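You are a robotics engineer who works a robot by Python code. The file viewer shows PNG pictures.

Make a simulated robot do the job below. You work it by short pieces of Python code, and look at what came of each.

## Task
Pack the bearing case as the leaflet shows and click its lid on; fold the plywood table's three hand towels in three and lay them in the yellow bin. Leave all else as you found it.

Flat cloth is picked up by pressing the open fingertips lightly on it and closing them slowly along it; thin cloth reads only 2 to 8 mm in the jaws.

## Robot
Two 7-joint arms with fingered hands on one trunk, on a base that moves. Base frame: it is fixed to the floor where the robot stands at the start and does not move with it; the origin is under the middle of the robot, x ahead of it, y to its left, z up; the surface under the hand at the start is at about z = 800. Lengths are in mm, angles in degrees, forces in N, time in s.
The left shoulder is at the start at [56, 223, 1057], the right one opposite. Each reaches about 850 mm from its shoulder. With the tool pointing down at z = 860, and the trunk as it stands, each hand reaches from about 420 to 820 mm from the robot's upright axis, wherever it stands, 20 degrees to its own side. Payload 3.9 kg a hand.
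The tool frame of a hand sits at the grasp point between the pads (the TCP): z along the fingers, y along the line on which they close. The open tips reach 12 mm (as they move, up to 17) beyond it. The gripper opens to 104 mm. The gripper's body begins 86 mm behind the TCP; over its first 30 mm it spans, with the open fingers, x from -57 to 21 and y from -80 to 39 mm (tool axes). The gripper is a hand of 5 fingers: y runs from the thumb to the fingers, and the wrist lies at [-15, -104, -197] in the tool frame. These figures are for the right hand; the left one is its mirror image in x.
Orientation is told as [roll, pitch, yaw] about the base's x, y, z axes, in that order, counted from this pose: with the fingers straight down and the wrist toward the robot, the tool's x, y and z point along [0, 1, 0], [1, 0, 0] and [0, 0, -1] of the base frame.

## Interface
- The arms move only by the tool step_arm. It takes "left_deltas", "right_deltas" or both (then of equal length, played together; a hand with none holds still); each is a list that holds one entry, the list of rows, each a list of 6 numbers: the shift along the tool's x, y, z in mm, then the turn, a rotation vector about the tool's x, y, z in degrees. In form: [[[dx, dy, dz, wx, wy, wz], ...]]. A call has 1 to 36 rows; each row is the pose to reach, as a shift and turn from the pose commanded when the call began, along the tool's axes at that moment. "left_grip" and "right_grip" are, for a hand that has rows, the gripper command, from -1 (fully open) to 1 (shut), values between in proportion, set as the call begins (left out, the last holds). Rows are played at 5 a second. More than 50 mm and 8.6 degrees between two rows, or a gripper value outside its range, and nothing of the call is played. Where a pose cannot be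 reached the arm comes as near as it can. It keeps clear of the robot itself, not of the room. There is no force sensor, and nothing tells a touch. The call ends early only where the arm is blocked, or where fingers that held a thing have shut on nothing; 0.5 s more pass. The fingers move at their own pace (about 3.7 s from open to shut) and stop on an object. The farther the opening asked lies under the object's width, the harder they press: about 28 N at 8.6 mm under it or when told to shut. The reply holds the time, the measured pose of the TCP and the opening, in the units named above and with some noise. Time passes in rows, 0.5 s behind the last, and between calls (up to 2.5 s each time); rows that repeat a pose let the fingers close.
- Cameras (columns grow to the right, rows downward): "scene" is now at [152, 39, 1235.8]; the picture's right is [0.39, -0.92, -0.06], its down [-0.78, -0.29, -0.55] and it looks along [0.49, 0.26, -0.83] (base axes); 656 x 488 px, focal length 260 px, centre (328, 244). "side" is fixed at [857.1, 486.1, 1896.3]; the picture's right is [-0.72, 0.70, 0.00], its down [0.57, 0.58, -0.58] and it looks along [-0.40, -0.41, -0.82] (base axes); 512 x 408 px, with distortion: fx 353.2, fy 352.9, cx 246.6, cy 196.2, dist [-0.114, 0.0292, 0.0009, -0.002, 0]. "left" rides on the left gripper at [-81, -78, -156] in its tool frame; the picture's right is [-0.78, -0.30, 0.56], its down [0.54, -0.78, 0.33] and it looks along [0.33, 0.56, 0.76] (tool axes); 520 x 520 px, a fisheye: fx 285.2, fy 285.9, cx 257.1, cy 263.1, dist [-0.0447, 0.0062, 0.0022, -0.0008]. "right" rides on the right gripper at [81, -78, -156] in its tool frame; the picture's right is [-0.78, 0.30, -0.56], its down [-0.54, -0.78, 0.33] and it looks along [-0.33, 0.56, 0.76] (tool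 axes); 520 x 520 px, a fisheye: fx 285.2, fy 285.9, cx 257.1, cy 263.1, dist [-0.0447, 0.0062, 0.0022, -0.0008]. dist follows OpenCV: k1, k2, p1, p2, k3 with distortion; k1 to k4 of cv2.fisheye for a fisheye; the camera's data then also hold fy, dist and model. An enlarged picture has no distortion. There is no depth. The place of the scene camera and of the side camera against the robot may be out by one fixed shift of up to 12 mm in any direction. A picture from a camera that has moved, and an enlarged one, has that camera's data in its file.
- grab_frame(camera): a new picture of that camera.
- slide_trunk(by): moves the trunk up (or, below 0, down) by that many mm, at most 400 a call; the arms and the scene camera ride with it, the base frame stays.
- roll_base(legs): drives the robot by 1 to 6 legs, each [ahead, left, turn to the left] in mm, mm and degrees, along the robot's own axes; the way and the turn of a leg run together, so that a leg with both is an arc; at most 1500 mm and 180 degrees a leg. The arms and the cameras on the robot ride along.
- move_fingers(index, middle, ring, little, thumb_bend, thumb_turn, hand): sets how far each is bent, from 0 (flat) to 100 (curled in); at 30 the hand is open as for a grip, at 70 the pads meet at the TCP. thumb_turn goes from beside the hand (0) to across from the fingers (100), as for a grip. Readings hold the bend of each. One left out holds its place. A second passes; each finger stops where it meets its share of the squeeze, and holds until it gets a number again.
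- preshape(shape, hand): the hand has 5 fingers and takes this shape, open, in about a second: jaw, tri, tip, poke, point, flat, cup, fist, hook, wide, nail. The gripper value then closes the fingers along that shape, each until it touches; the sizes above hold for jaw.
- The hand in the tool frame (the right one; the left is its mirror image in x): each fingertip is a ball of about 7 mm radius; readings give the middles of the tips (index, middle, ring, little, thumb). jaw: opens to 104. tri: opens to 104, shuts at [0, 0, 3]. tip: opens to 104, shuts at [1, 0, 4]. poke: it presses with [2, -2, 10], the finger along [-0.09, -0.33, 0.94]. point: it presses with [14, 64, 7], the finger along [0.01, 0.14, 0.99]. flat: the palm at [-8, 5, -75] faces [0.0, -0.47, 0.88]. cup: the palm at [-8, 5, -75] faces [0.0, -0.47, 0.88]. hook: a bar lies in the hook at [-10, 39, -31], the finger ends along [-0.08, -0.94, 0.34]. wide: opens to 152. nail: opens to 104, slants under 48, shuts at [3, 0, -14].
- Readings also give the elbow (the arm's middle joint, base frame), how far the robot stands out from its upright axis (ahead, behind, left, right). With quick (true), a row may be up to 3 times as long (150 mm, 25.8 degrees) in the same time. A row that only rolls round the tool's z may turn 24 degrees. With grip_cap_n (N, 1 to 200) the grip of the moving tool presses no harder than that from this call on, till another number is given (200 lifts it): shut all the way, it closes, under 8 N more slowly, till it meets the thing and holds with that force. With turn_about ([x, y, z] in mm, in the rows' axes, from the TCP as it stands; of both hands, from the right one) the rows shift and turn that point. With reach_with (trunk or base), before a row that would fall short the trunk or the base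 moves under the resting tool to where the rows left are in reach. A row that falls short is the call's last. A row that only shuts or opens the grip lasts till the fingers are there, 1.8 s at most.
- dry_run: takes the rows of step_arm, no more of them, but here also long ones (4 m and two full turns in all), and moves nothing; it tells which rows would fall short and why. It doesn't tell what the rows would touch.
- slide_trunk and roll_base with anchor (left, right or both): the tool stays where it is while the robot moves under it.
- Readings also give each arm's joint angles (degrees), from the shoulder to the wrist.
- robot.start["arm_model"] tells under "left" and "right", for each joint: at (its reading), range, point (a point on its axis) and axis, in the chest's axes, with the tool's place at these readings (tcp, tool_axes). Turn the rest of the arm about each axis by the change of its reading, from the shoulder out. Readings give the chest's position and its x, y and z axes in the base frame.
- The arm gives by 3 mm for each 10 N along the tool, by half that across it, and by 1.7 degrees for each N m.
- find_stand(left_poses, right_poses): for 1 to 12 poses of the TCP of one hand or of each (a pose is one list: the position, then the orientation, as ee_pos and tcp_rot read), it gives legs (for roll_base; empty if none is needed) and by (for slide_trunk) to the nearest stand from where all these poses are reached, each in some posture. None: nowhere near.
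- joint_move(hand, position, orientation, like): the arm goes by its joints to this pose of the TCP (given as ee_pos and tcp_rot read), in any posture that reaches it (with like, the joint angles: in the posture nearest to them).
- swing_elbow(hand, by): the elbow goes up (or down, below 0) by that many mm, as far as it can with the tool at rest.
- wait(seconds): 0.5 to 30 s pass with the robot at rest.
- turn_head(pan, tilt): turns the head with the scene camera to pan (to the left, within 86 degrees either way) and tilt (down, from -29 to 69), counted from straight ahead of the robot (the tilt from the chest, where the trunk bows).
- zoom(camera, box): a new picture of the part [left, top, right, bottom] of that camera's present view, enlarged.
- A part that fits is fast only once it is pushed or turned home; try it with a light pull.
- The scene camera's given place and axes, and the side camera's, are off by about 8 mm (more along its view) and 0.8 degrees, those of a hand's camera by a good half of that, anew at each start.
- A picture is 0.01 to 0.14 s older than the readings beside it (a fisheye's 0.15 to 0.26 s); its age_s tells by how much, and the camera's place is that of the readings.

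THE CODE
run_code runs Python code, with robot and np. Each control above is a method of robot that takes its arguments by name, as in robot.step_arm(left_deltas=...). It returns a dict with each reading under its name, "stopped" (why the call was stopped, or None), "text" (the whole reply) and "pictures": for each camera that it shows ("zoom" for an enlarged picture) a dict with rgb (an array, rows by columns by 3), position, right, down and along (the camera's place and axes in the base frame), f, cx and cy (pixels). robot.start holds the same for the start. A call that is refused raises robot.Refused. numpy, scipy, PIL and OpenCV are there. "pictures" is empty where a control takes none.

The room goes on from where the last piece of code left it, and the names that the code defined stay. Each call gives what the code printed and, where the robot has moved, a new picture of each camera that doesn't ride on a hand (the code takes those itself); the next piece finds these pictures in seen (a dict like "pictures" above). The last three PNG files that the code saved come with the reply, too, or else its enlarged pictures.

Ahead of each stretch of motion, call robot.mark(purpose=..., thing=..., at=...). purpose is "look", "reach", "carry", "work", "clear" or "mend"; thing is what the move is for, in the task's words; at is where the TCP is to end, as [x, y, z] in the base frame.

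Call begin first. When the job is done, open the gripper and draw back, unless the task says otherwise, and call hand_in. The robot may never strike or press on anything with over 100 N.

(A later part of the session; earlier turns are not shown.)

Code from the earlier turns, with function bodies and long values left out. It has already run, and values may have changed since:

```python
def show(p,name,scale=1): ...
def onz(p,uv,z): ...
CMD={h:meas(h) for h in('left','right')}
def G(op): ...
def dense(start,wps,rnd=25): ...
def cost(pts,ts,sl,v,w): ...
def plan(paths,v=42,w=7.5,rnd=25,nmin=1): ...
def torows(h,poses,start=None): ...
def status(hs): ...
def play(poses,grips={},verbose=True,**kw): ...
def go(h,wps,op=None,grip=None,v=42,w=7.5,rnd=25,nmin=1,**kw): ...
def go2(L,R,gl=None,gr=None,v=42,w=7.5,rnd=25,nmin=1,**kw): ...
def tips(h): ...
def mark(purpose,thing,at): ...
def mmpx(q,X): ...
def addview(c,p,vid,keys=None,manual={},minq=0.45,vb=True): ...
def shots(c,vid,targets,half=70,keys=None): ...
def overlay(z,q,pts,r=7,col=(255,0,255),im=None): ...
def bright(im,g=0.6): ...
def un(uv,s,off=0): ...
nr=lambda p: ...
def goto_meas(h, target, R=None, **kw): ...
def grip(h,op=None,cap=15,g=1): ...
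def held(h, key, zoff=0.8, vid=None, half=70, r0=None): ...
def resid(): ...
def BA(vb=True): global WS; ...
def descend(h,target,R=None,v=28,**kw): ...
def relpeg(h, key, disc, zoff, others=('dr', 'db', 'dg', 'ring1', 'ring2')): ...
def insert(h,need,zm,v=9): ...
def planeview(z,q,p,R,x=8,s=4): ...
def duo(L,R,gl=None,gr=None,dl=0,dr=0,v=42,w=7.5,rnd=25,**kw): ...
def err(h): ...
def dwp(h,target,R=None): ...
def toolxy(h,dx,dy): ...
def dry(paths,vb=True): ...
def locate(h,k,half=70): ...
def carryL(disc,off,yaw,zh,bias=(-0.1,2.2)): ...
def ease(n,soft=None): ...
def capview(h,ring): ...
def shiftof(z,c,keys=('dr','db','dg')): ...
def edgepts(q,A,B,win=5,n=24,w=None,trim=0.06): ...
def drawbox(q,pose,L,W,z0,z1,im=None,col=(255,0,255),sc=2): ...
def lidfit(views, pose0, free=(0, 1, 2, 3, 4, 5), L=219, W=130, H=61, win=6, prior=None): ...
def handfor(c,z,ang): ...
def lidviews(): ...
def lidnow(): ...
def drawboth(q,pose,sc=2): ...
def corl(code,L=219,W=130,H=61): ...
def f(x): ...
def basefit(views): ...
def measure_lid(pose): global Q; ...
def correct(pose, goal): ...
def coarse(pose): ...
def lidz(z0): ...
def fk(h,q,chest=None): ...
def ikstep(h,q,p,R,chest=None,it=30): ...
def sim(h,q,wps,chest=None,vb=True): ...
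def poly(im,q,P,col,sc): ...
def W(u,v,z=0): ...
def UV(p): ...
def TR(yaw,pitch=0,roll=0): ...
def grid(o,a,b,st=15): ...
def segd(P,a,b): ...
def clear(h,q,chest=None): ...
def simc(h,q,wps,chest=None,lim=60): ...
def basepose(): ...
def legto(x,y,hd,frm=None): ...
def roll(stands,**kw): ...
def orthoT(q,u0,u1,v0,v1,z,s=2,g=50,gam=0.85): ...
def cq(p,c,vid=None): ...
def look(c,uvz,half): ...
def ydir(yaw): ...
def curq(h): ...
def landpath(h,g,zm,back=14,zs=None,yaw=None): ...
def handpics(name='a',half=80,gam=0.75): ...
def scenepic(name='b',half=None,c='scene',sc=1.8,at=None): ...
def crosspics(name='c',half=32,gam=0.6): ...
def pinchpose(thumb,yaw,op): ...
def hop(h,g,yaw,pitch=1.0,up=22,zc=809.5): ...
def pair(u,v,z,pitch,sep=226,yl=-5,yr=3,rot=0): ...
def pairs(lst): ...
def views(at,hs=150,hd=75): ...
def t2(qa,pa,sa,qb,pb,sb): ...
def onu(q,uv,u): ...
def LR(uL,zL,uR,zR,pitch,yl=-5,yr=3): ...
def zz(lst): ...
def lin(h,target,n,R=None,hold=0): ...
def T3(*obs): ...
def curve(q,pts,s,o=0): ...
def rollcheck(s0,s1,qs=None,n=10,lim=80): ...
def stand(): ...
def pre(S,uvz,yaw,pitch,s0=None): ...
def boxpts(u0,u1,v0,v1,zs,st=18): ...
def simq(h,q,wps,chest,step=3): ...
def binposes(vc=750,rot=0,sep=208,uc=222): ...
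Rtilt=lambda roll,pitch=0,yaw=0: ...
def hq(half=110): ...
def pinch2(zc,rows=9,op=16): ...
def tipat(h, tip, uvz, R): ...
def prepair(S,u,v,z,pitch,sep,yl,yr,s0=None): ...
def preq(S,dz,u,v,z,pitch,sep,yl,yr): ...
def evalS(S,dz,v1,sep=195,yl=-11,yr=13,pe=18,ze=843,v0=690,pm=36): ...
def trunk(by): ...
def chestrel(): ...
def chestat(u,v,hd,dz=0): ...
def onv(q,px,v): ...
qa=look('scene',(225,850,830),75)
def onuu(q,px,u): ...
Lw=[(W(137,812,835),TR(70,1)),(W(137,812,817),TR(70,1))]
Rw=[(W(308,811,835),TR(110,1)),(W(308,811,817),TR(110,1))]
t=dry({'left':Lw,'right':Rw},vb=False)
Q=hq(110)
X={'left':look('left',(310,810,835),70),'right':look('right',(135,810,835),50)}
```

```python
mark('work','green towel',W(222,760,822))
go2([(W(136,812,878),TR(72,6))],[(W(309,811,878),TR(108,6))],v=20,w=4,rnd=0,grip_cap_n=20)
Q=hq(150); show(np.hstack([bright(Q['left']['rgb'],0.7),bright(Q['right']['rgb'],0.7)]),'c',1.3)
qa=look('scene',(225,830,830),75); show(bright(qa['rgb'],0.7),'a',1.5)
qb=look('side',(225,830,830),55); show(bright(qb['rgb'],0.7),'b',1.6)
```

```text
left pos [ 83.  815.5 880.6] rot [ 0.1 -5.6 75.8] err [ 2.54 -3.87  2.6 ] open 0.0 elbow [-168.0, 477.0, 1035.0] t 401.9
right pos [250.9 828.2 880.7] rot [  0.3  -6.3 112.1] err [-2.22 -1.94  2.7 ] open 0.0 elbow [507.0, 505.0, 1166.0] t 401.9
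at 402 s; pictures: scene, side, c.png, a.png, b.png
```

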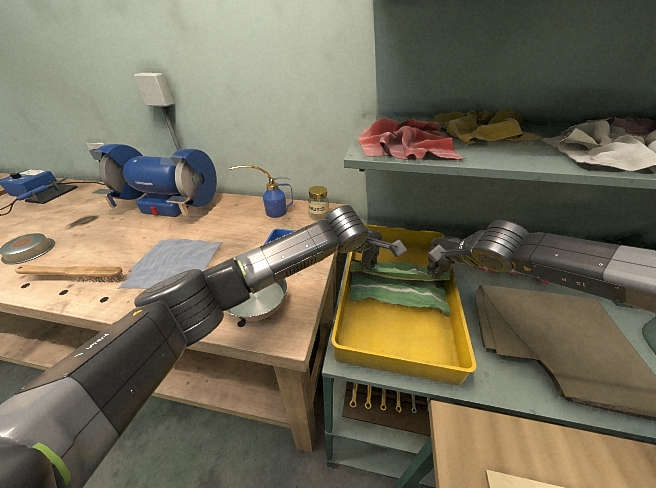

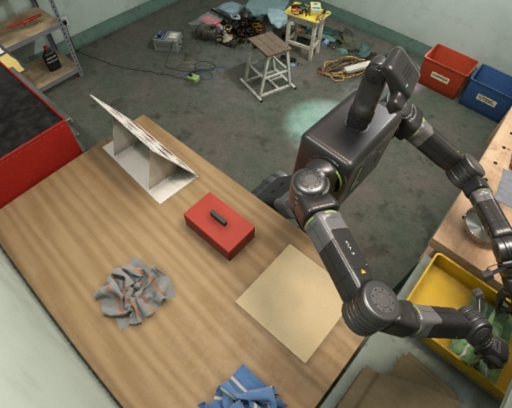

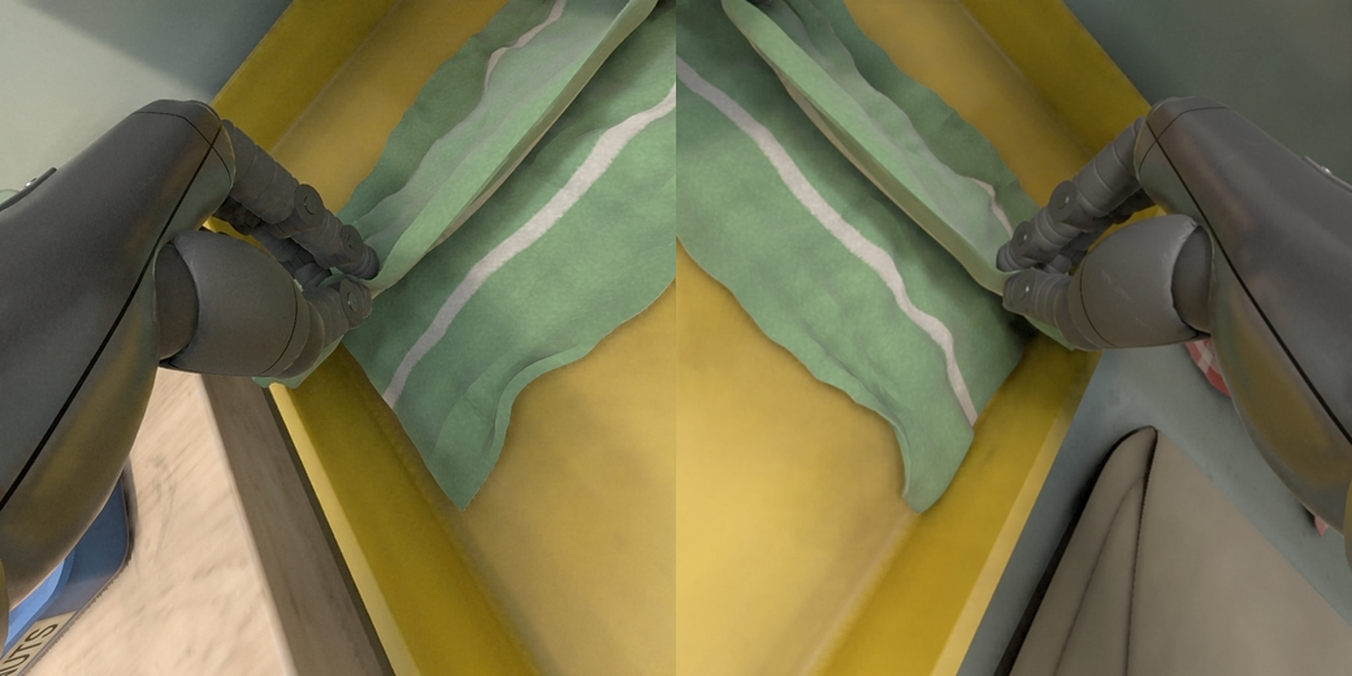

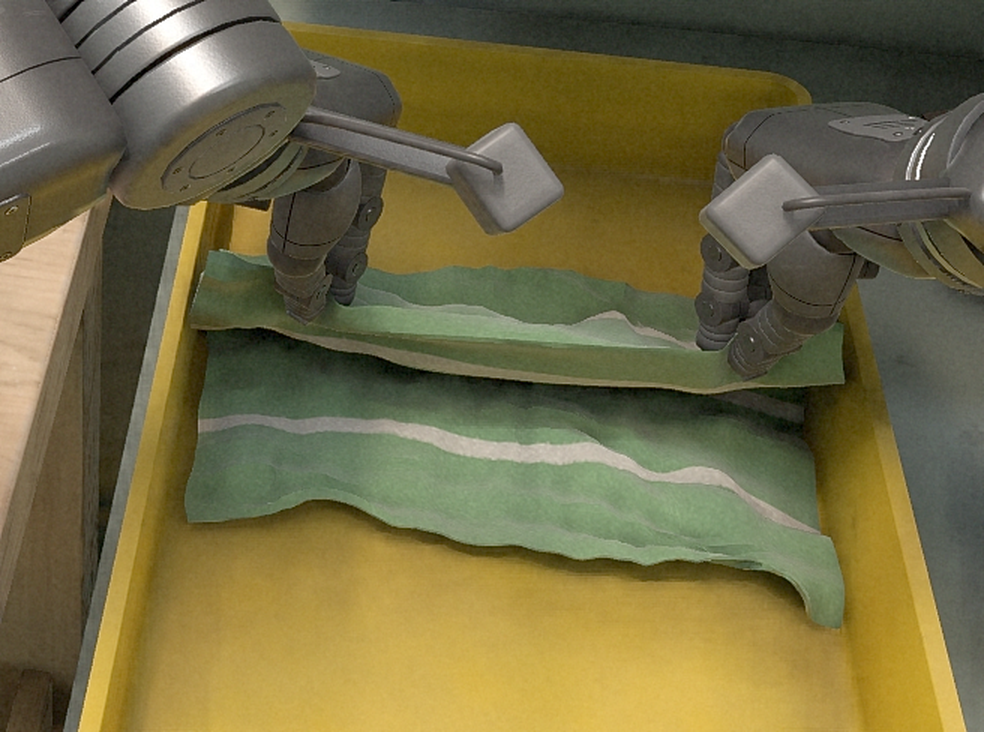

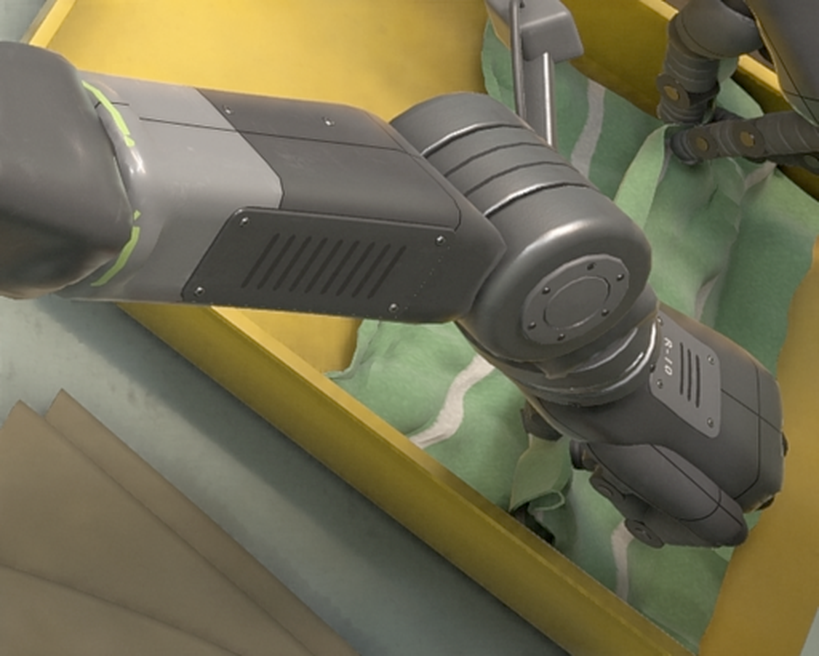

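```python
for nm,px in [('T corner L',(187,521)),('T edge',(400,528)),('T edge M',(560,555)),('T edge R',(680,562)),('T corner R',(838,628)),('st5 L',(205,425)),('st5 M',(520,453)),('st5 R',(812,530)),('st4 R',(790,410)),('B edge M',(520,268)),('B edge R',(690,297))]:
    print(nm,[UV(onz(qa,un(px,1.5,0),z)).round()[:2].tolist() for z in (805,812)])
```

```text
T corner L [[106.0, 737.0], [106.0, 731.0]]
T edge [[191.0, 749.0], [191.0, 744.0]]
T edge M [[254.0, 748.0], [253.0, 742.0]]
T edge R [[301.0, 753.0], [299.0, 747.0]]
T corner R [[358.0, 732.0], [355.0, 726.0]]
st5 L [[107.0, 790.0], [107.0, 784.0]]
st5 M [[240.0, 799.0], [239.0, 793.0]]
st5 R [[355.0, 779.0], [352.0, 773.0]]
st4 R [[355.0, 846.0], [353.0, 839.0]]
B edge M [[242.0, 918.0], [241.0, 910.0]]
B edge R [[320.0, 912.0], [317.0, 904.0]]
at 402 s; pictures: none, as the robot has not moved
```

```python
Lw=[(W(136,866,922),TR(73,22))]; Rw=[(W(309,862,922),TR(107,22))]
simc('left',curq('left'),Lw,lim=50); simc('right',curq('right'),Rw,lim=50);
t=dry({'left':Lw,'right':Rw},vb=False); print(t[:100])
```

```text
l [136. 866. 922.] err 0/0 0 elb [-136.  489. 1034.] q [ 67  17 -63  70  26 -48  41] {'bin': (34, 'thumb'), 'items': (37, 'elbow')}
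r [309. 862. 922.] err 0/0 0 elb [ 548.  468. 1145.] q [  90   33 -104   74 -138   27 -121] {'bin': (15, 'thumb')}
every row is in reach
left fingertips at the last pose, as now bent (base frame): [[90.0, 870.0, 922
at 402 s; pictures: scene, side
```

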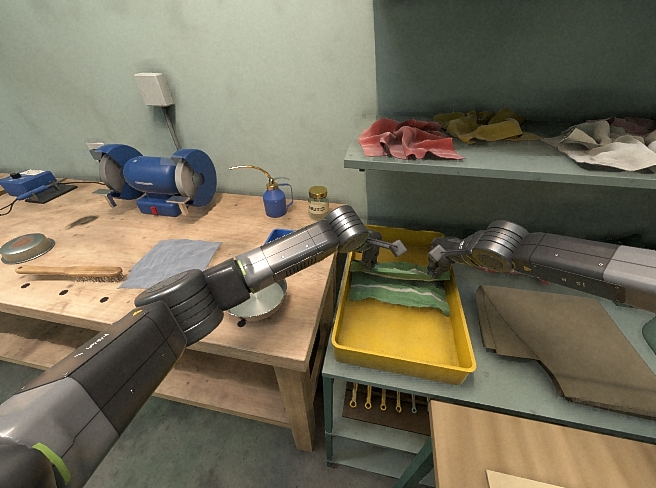

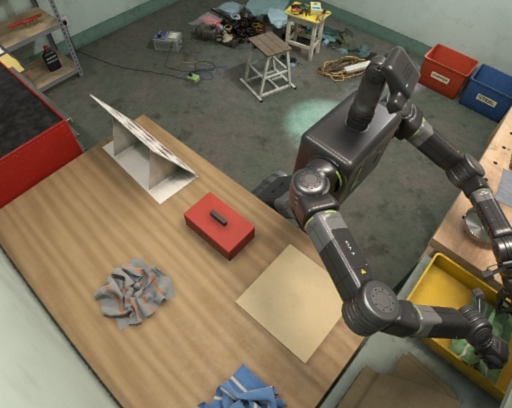

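```python
go2(Lw,Rw,v=20,w=5,rnd=0)
Q=hq(150); show(np.hstack([bright(Q['left']['rgb'],0.7),bright(Q['right']['rgb'],0.7)]),'c',1.3)
qa=look('scene',(225,830,830),75); show(bright(qa['rgb'],0.7),'a',1.5)
qb=look('side',(225,830,830),55); show(bright(qb['rgb'],0.7),'b',1.6)
```

```text
left pos [ 79.8 869.2 924.4] rot [  0.3 -21.8  76.5] err [ 3.02 -4.04  2.4 ] open 0.0 elbow [-172.0, 477.0, 1037.0] t 403.6
right pos [248.8 879.1 924.6] rot [  0.3 -21.9 111. ] err [-0.86 -1.92  2.6 ] open 0.0 elbow [515.0, 501.1, 1148.0] t 403.6
at 405 s; pictures: scene, side, c.png, a.png, b.png
```

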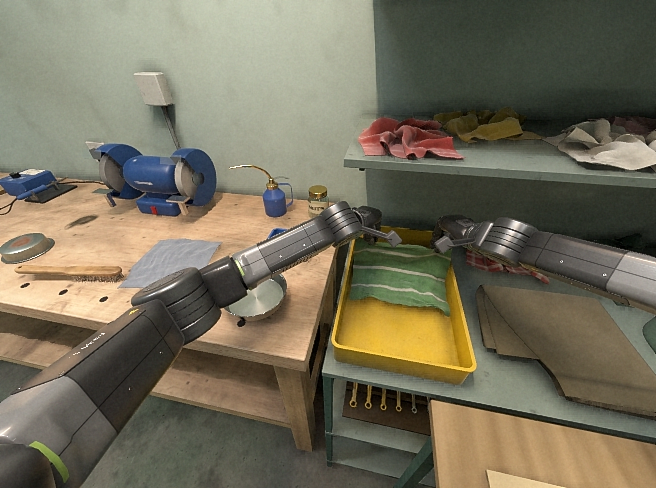

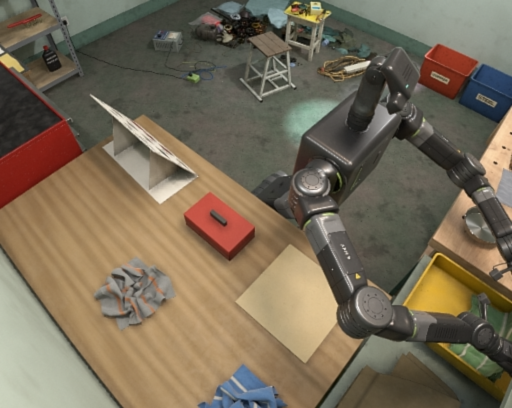

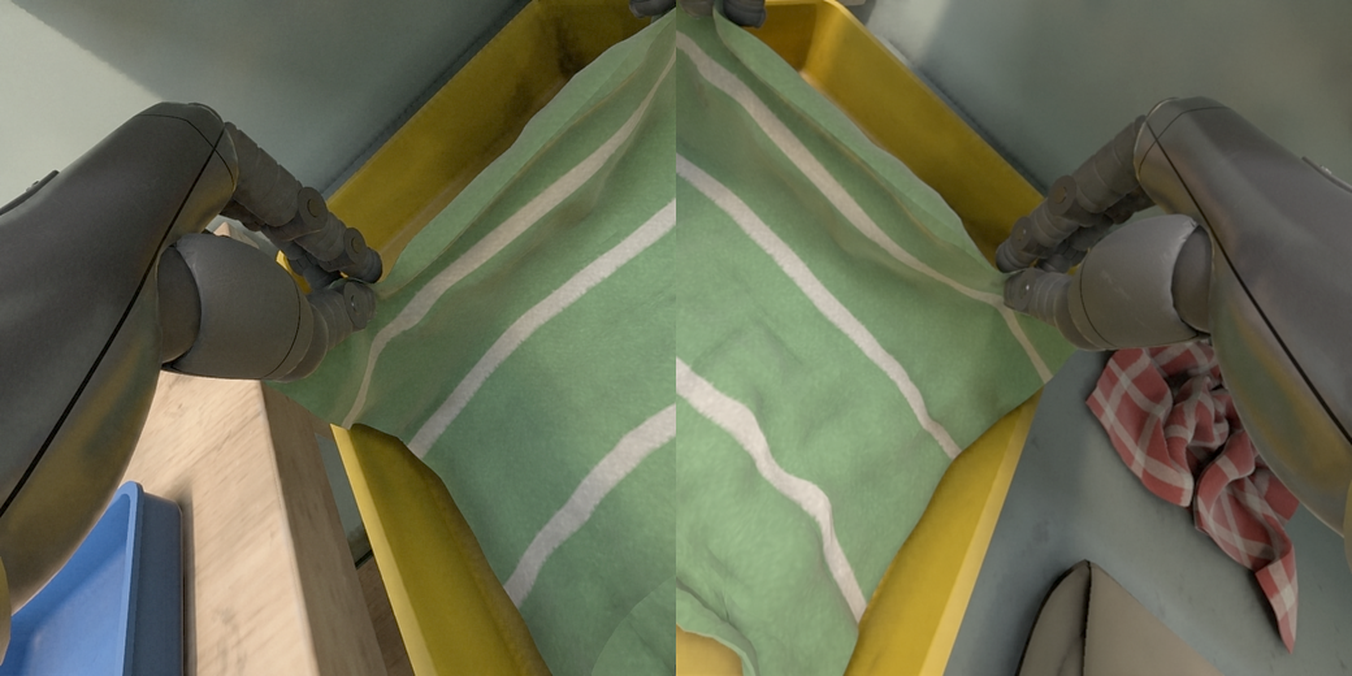

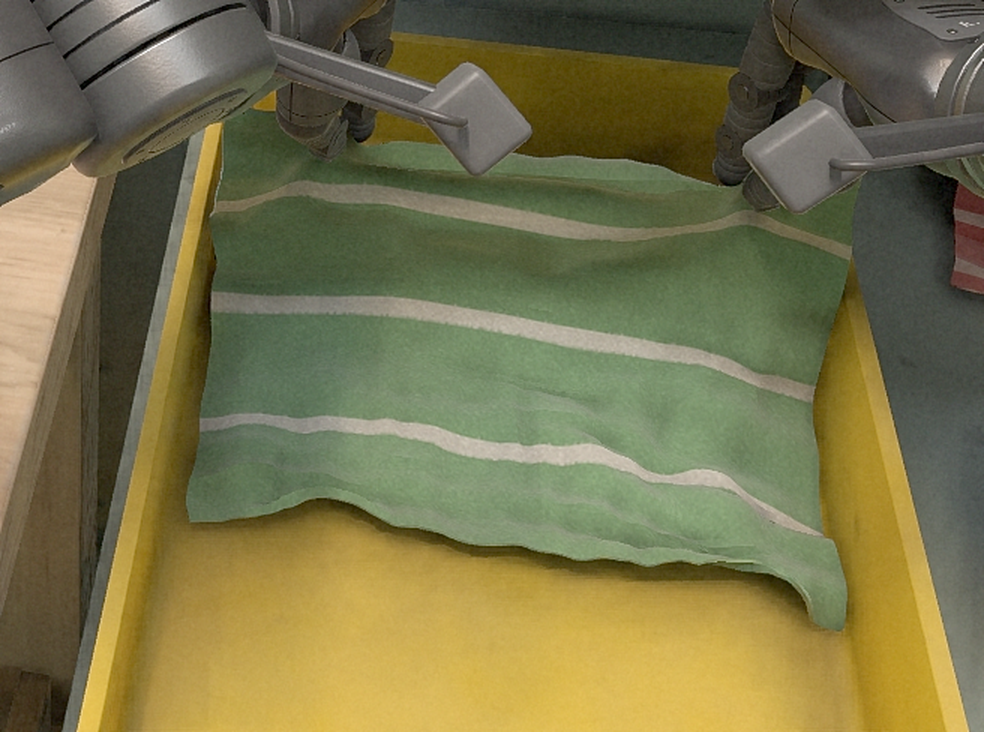

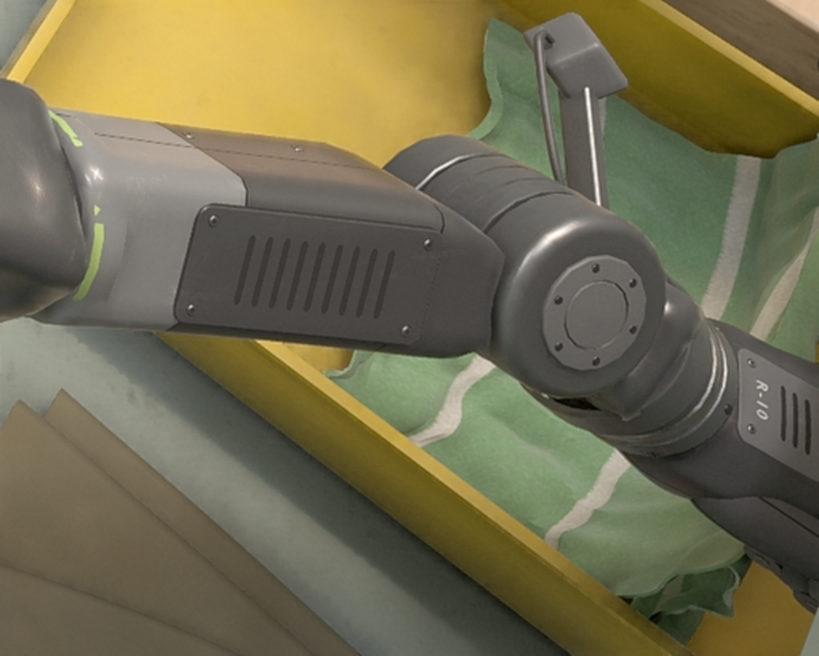

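```python
Lw=[(W(136,815,897),TR(73,18)),(W(136,778,862),TR(73,15)),(W(136,757,830),TR(73,13))]
Rw=[(W(309,811,896),TR(107,18)),(W(309,775,861),TR(107,15)),(W(309,753,830),TR(107,13))]
t=dry({'left':Lw,'right':Rw},vb=False); print(t[:100])
if 'every row' in t:
    go2(Lw,Rw,v=20,w=5,rnd=15)
    Q=hq(150); show(np.hstack([bright(Q['left']['rgb'],0.7),bright(Q['right']['rgb'],0.7)]),'c',1.3)
    qa=look('scene',(225,830,830),75); show(bright(qa['rgb'],0.7),'a',1.5)
    qb=look('side',(225,830,830),55); show(bright(qb['rgb'],0.7),'b',1.6)
```

```text
every row is in reach
left fingertips at the last pose, as now bent (base frame): [[96.0, 761.0, 829
left pos [ 86.8 760.1 832.6] rot [  0.3 -12.9  76.9] err [ 2.6 -4.4  2.6] open 0.0 elbow [-201.0, 436.0, 985.0] t 409.1
right pos [256.3 770.5 832.9] rot [  0.2 -13.2 110.8] err [-0.77 -1.77  2.9 ] open 0.0 elbow [554.0, 472.0, 1107.0] t 409.1
at 409 s; pictures: scene, side, c.png, a.png, b.png
```

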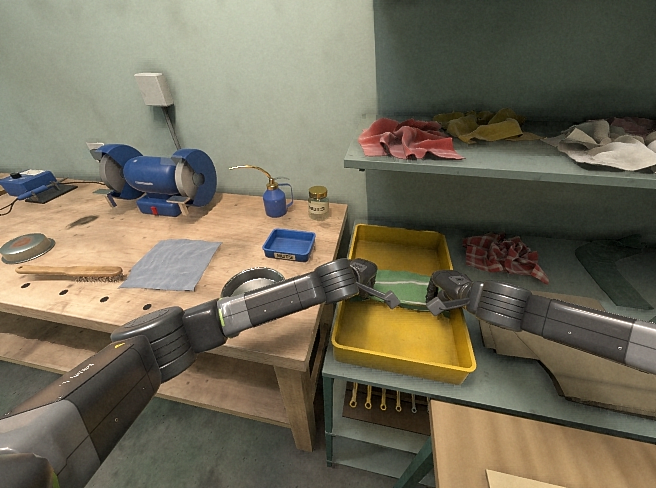

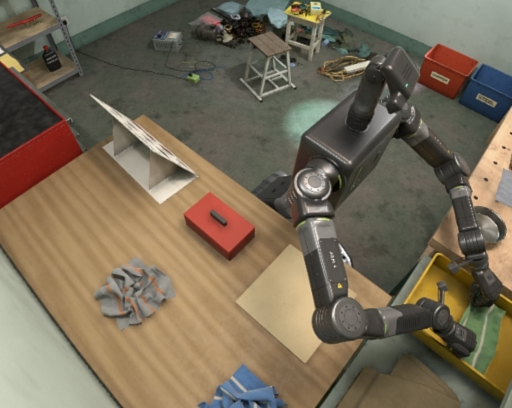

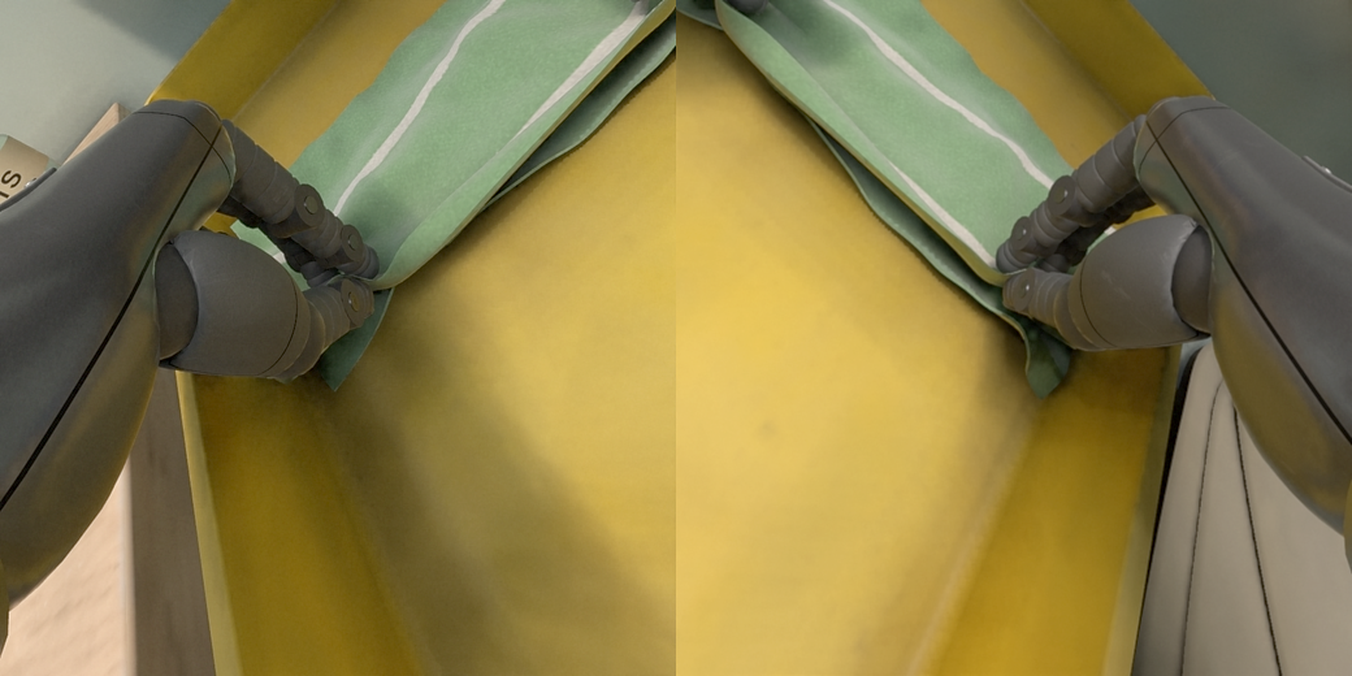

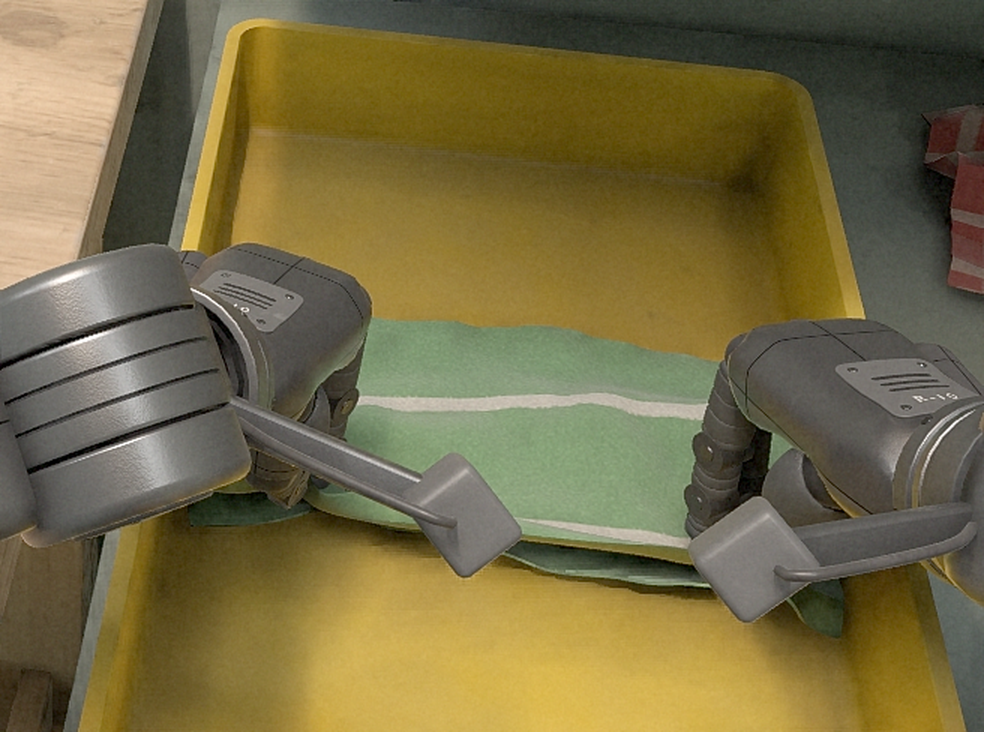

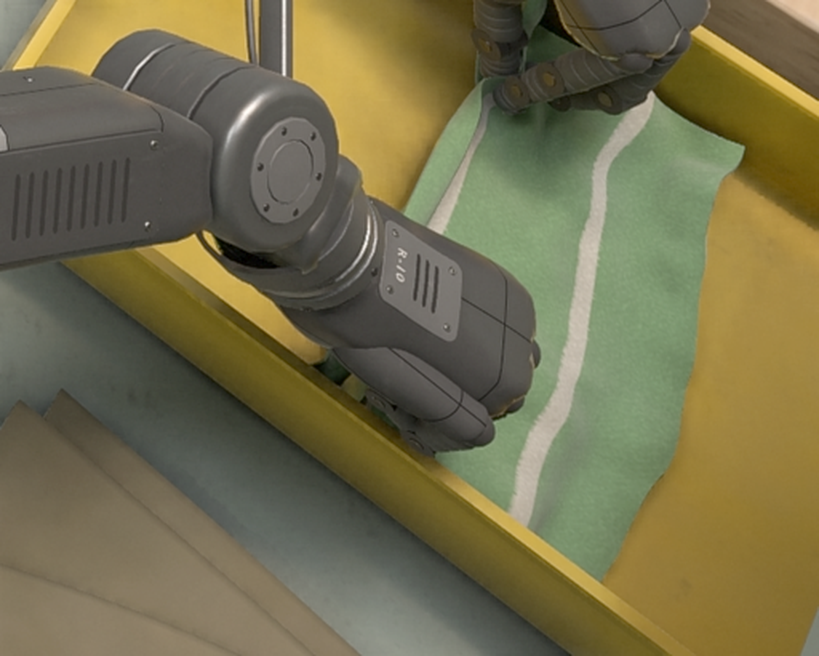

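```python
mark('clear','green towel',W(222,690,990))
La=[CMD['left']]*2+lin('left',W(133,745,836),6); Ra=[CMD['right']]*2+lin('right',W(312,741,836),6)
play({'left':La,'right':Ra},{'left':G(45),'right':G(45)},verbose=False)
L7,R7=pairs([(222,735,890,12,186,-15,15,90),(220,690,985,12,215,-8,8,90)])
go2(L7,R7,v=36)
qa=look('scene',(225,800,830),80); show(bright(qa['rgb'],0.7),'a',1.5)
qb=look('side',(225,800,830),55); show(bright(qb['rgb'],0.7),'b',1.6)
X={'left':look('left',(225,800,815),120),'right':look('right',(225,800,815),120)}
show(np.hstack([bright(X['left']['rgb'],0.7),bright(X['right']['rgb'],0.7)]),'c',1.3)
```

```text
left pos [ 67.9 692.4 988.1] rot [  0.5 -11.8  85.6] err [ 2.59 -3.65  3.1 ] open 46.2 elbow [-221.0, 459.0, 1042.0] t 414.0
right pos [280.4 708.4 988. ] rot [  0.4 -12.  102.2] err [ 0.59 -2.28  3.  ] open 45.9 elbow [598.0, 439.0, 1187.0] t 414.0
at 414 s; pictures: scene, side, a.png, b.png, c.png
```

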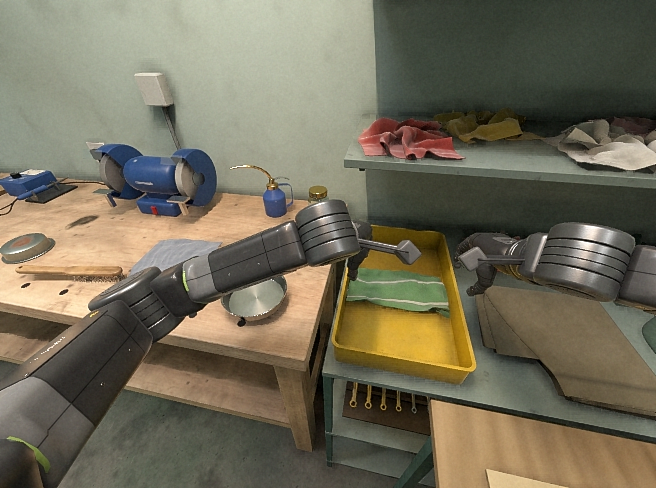

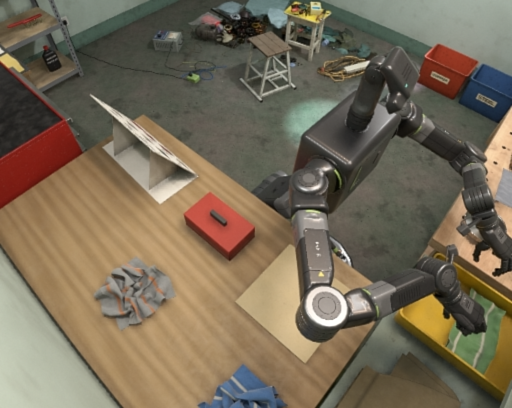

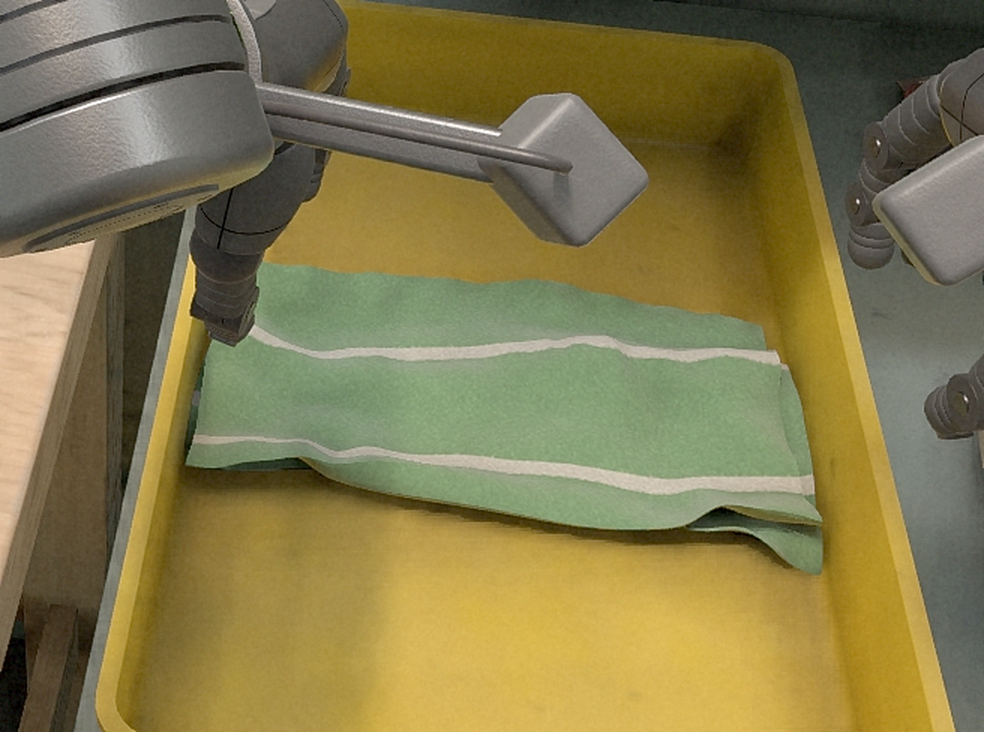

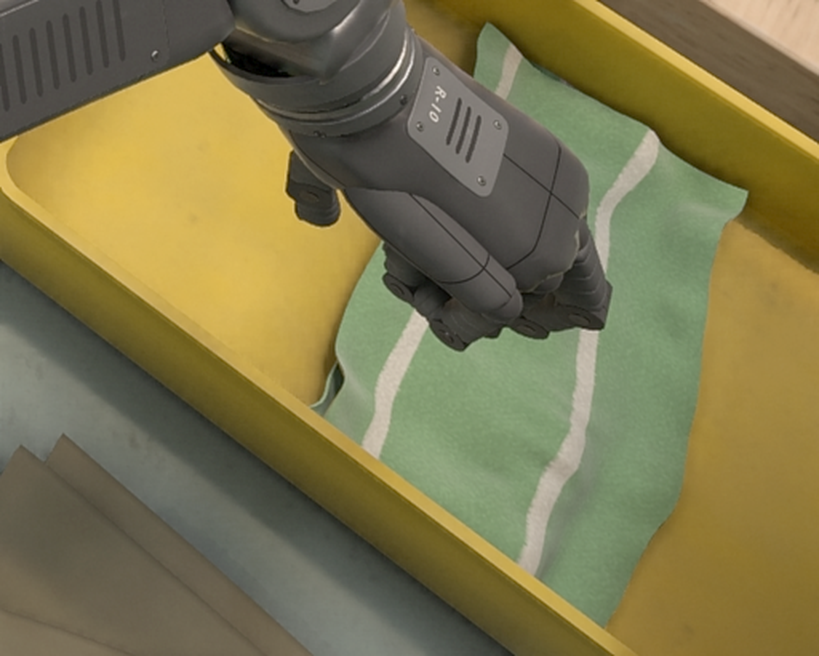

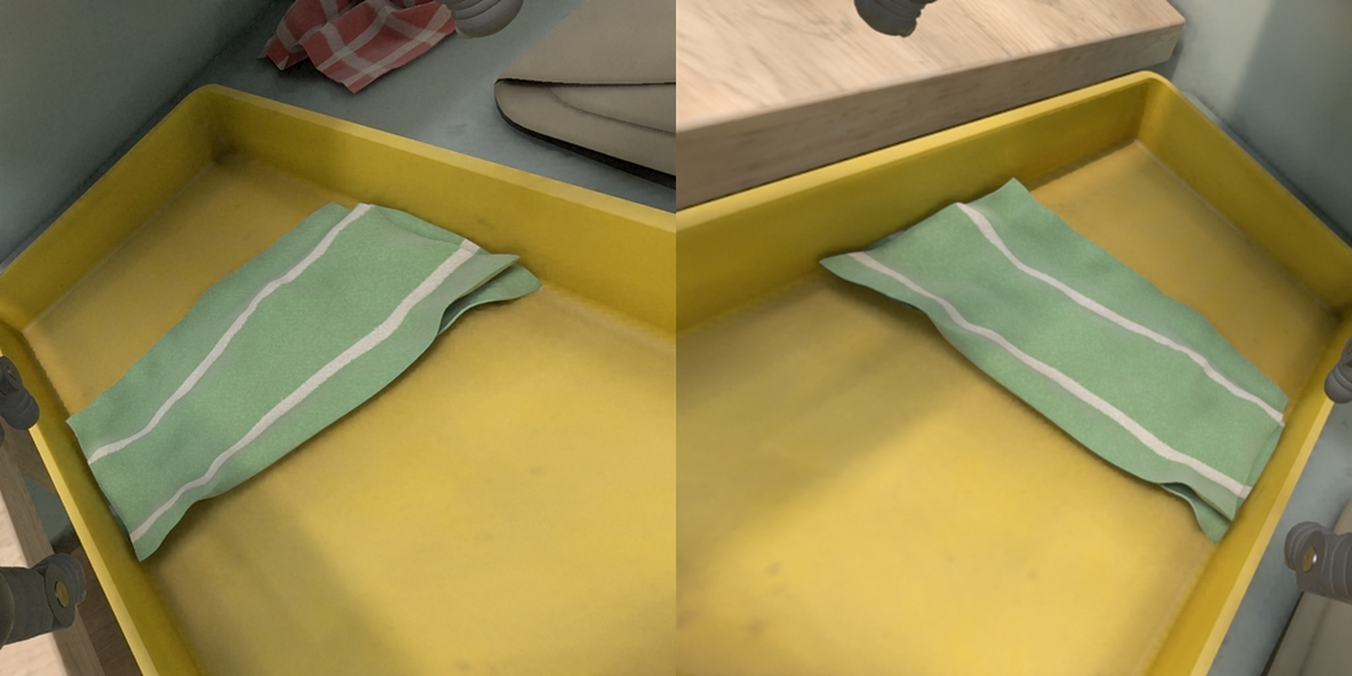

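```python
for nm,px in [('near L',(188,466)),('near M',(520,518)),('near R',(822,572)),('far L',(270,264)),('far M',(530,280)),('far R',(762,324))]:
    print(nm,UV(onz(qa,un(px,1.5,0),812)).round()[:2])
sb=look('side',(830,400,815),45); show(bright(sb['rgb'],0.8),'a',1.8)
sg=look('side',(840,-100,815),45); show(bright(sg['rgb'],0.8),'b',1.8)
```

```text
near L [ 99. 728.]
near M [238. 727.]
near R [356. 723.]
far L [121. 859.]
far M [245. 871.]
far R [351. 861.]
at 414 s; pictures: a.png, b.png
```

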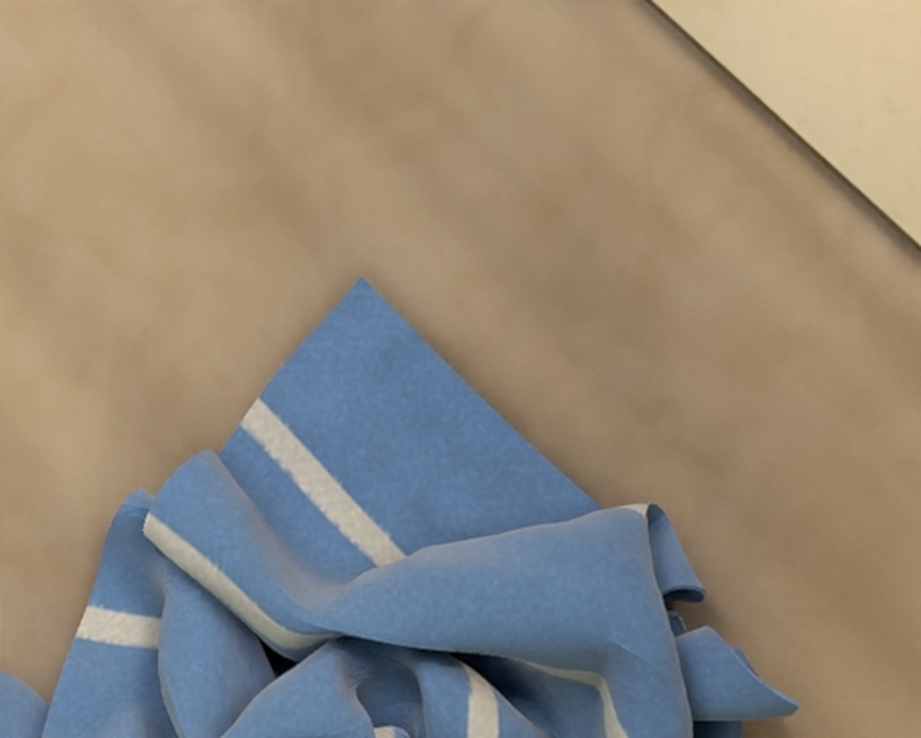

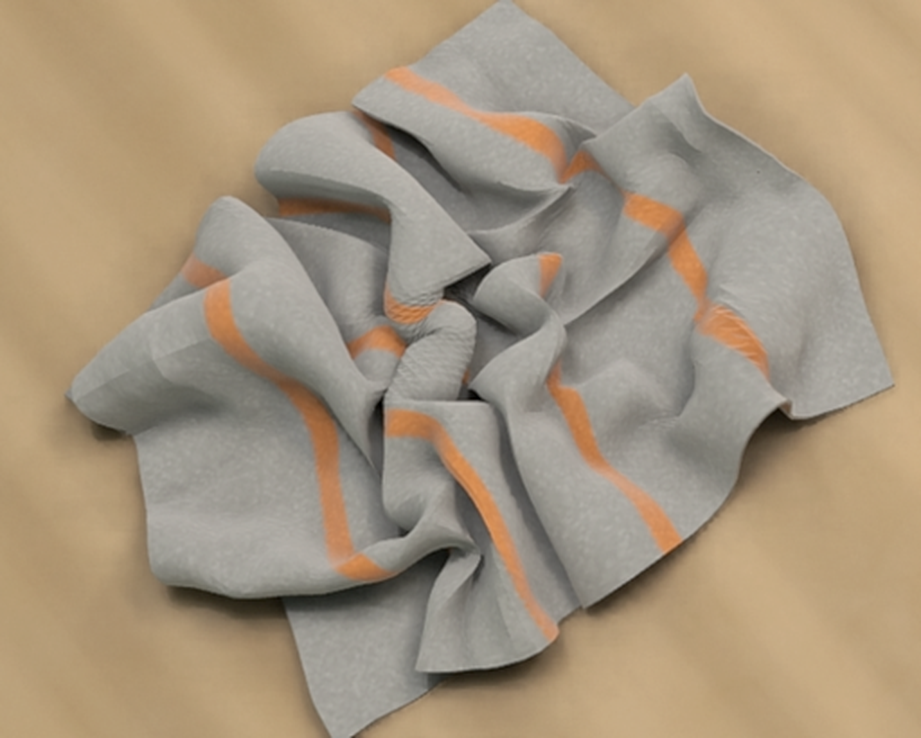

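```python
S=(165,225,15); rollcheck(stand(),S,n=14,lim=90)
ch=chestat(*S)
simc('left',curq('left'),[(W(760,470,900),TR(0,12)),(W(795,480,825),TR(-7,12)),(W(800,480,1200),TR(0,25)),(W(945,500,1200),TR(0,35)),(W(580,440,825),TR(0,-5)),(W(830,490,812),TR(3,0))],chest=ch)
simc('right',curq('right'),[(W(740,310,900),TR(15,8)),(W(785,330,812),TR(10,0)),(W(800,280,1200),TR(20,25)),(W(965,300,1200),TR(20,35)),(W(600,240,825),TR(20,-5)),(W(850,290,812),TR(20,0))],chest=ch);
```

```text
left [650. 414. 989.] {'shelf': (83, 'palm'), 'items': (32, 'elbow')}
right [712. 210. 988.] {'shelf': (89, 'palm')}
l [760. 470. 900.] err 0/0 0 elb [ 358.  636. 1027.] q [ 64  25 -62  83  33 -60  39] {}
l [795. 480. 825.] err 0/0 0 elb [ 369.  611. 1013.] q [ 63  20 -65  63  42 -42  23] {}
l [ 800.  480. 1200.] err 0/0 0 elb [ 403.  625. 1170.] q [ 92  20 -54  74  46 -70  31] {}
l [ 945.  500. 1200.] err 6/6 1 elb [ 446.  490. 1227.] q [102  -5 -49  11  55 -34  -2] {}
l [580. 440. 825.] err 0/0 0 elb [ 296.  684. 1012.] q [ 58  37 -72 111  37 -76  55] {}
l [830. 490. 812.] err 0/0 0 elb [ 427.  528. 1057.] q [ 73   3 -67  30  52 -47  16] {}
r [740. 310. 900.] err 0/0 0 elb [ 570.  -31. 1144.] q [  90   27 -101   96 -140   67  -96] {}
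r [785. 330. 812.] err 0/0 0 elb [ 567.   32. 1099.] q [  82   16 -102   69 -132   59 -104] {}
r [ 800.  280. 1200.] err 0/0 0 elb [ 544.  -74. 1264.] q [ 114   34  -89   91 -124   67 -119] {}
r [ 965.  300. 1200.] err 0/0 0 elb [ 565.   19. 1236.] q [ 106   18  -89   48 -125   40 -138] {}
r [600. 240. 825.] err 0/0 0 elb [ 549.  -95. 1110.] q [  83   38 -105  119 -140   72  -92] {}
r [850. 290. 812.] err 0/0 0 elb [ 567.   21. 1098.] q [  82   18 -100   54 -119   44 -132] {}
at 414 s; pictures: none, as the robot has not moved
```

```python
mark('reach','blue towel',W(785,330,812))
roll([S])
qa=look('scene',(830,400,815),50); show(bright(qa['rgb'],0.8),'a',1.5)
X={'left':look('left',(800,440,820),70),'right':look('right',(800,420,820),55)}
show(np.hstack([bright(X['left']['rgb'],0.8),bright(X['right']['rgb'],0.8)]),'c',1.3)
```

```text
legs [[52.7, 32.5, -73.4]] -> [143.7 232.8  19.4] uv [159.2  222.49   0.  ] stopped None
left pos [618.9 455.5 987.8] rot [  0.5 -11.7  12.5] err [-2.74 -3.54  3.11] open 46.2 elbow [312.0, 664.0, 1042.0] t 417.4
right pos [696.  257.1 987.5] rot [  0.4 -12.   29.2] err [-2.01 -1.23  3.  ] open 45.9 elbow [531.0, -125.0, 1186.0] t 417.4
at 417 s; pictures: scene, side, a.png, c.png
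```

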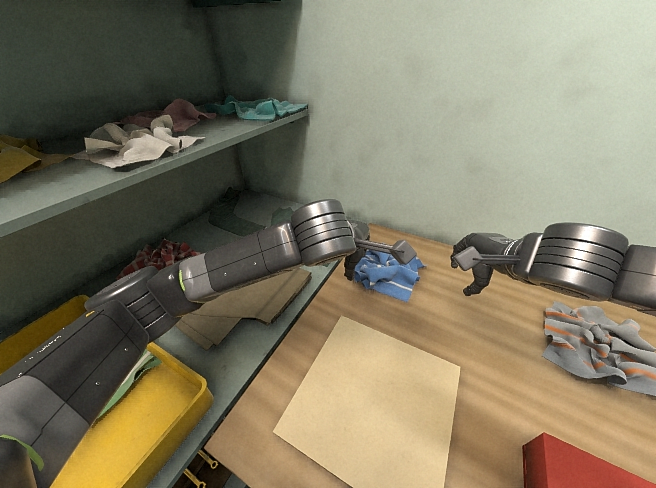

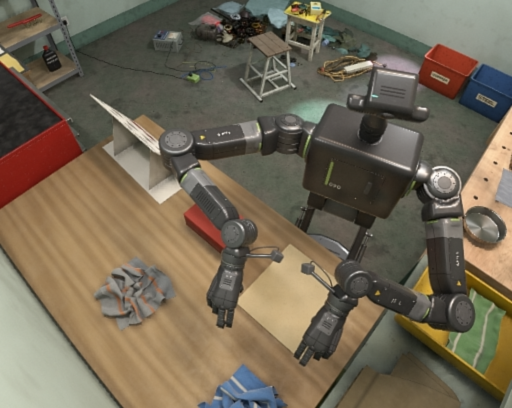

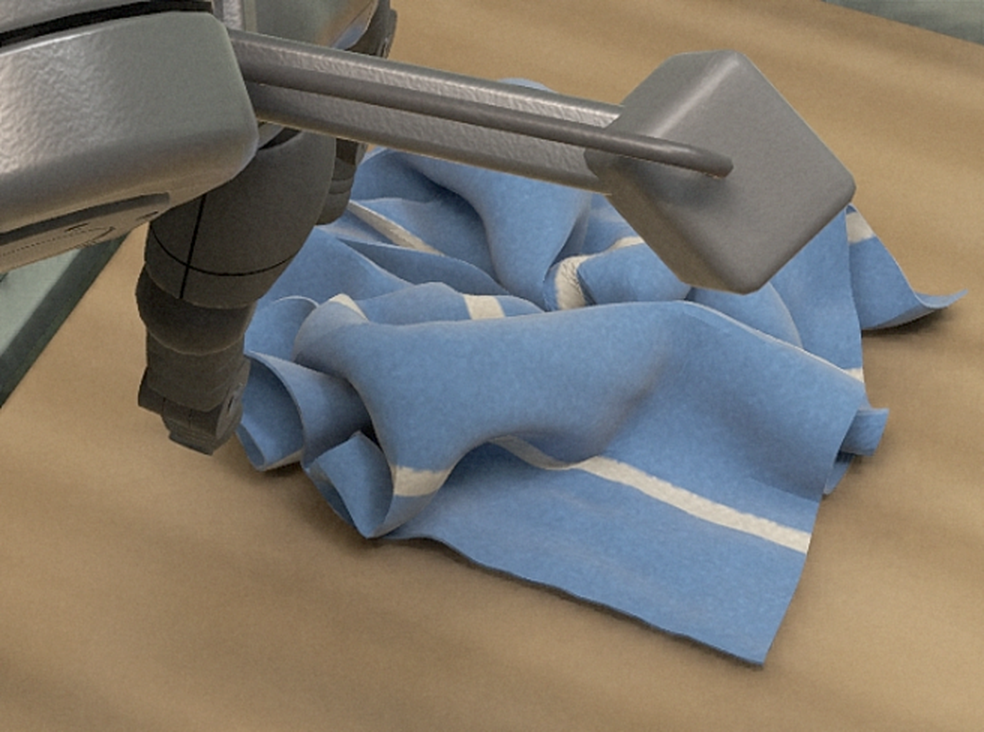

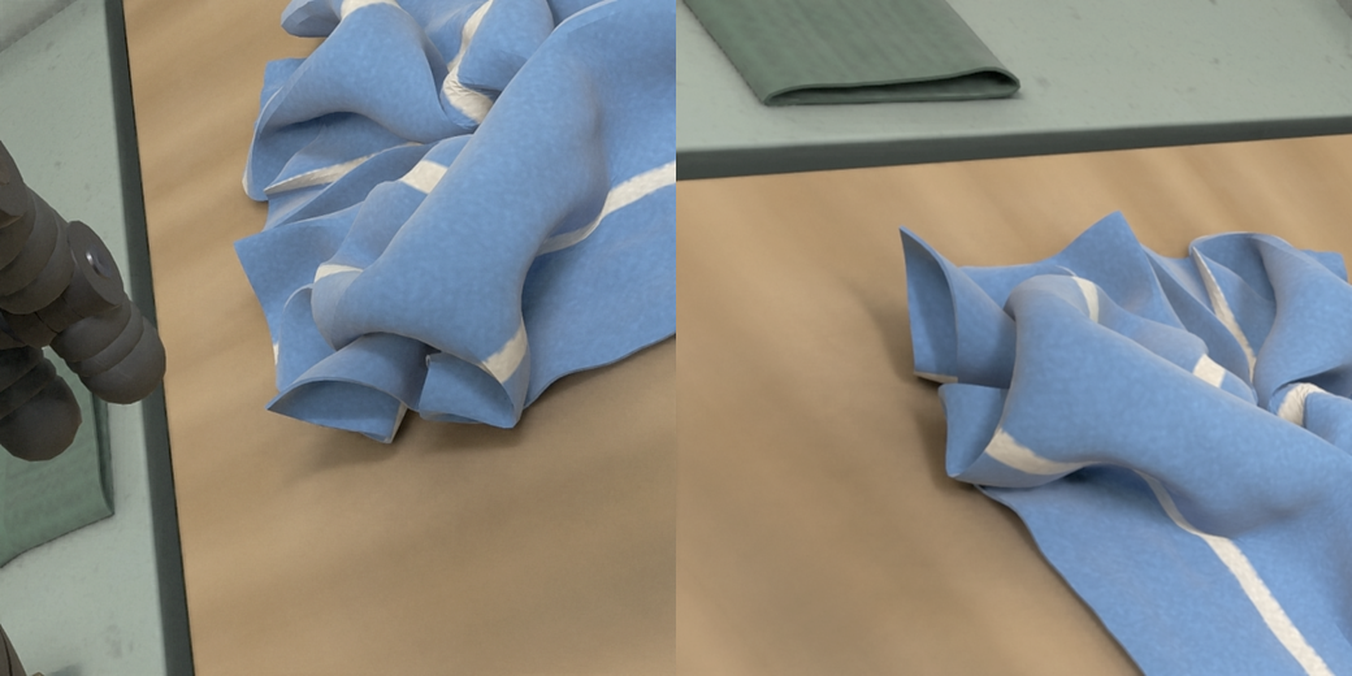

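```python
qa=look('scene',(785,455,820),20); show(bright(qa['rgb'],0.8),'a',1.5)
X={'left':look('left',(785,455,820),30),'right':look('right',(785,455,820),24)}
show(np.hstack([bright(X['left']['rgb'],0.8),bright(X['right']['rgb'],0.8)]),'c',1.3)
sb=look('side',(790,450,820),22); show(bright(sb['rgb'],0.8),'b',1.6)
```

```text
at 417 s; pictures: a.png, c.png, b.png
```

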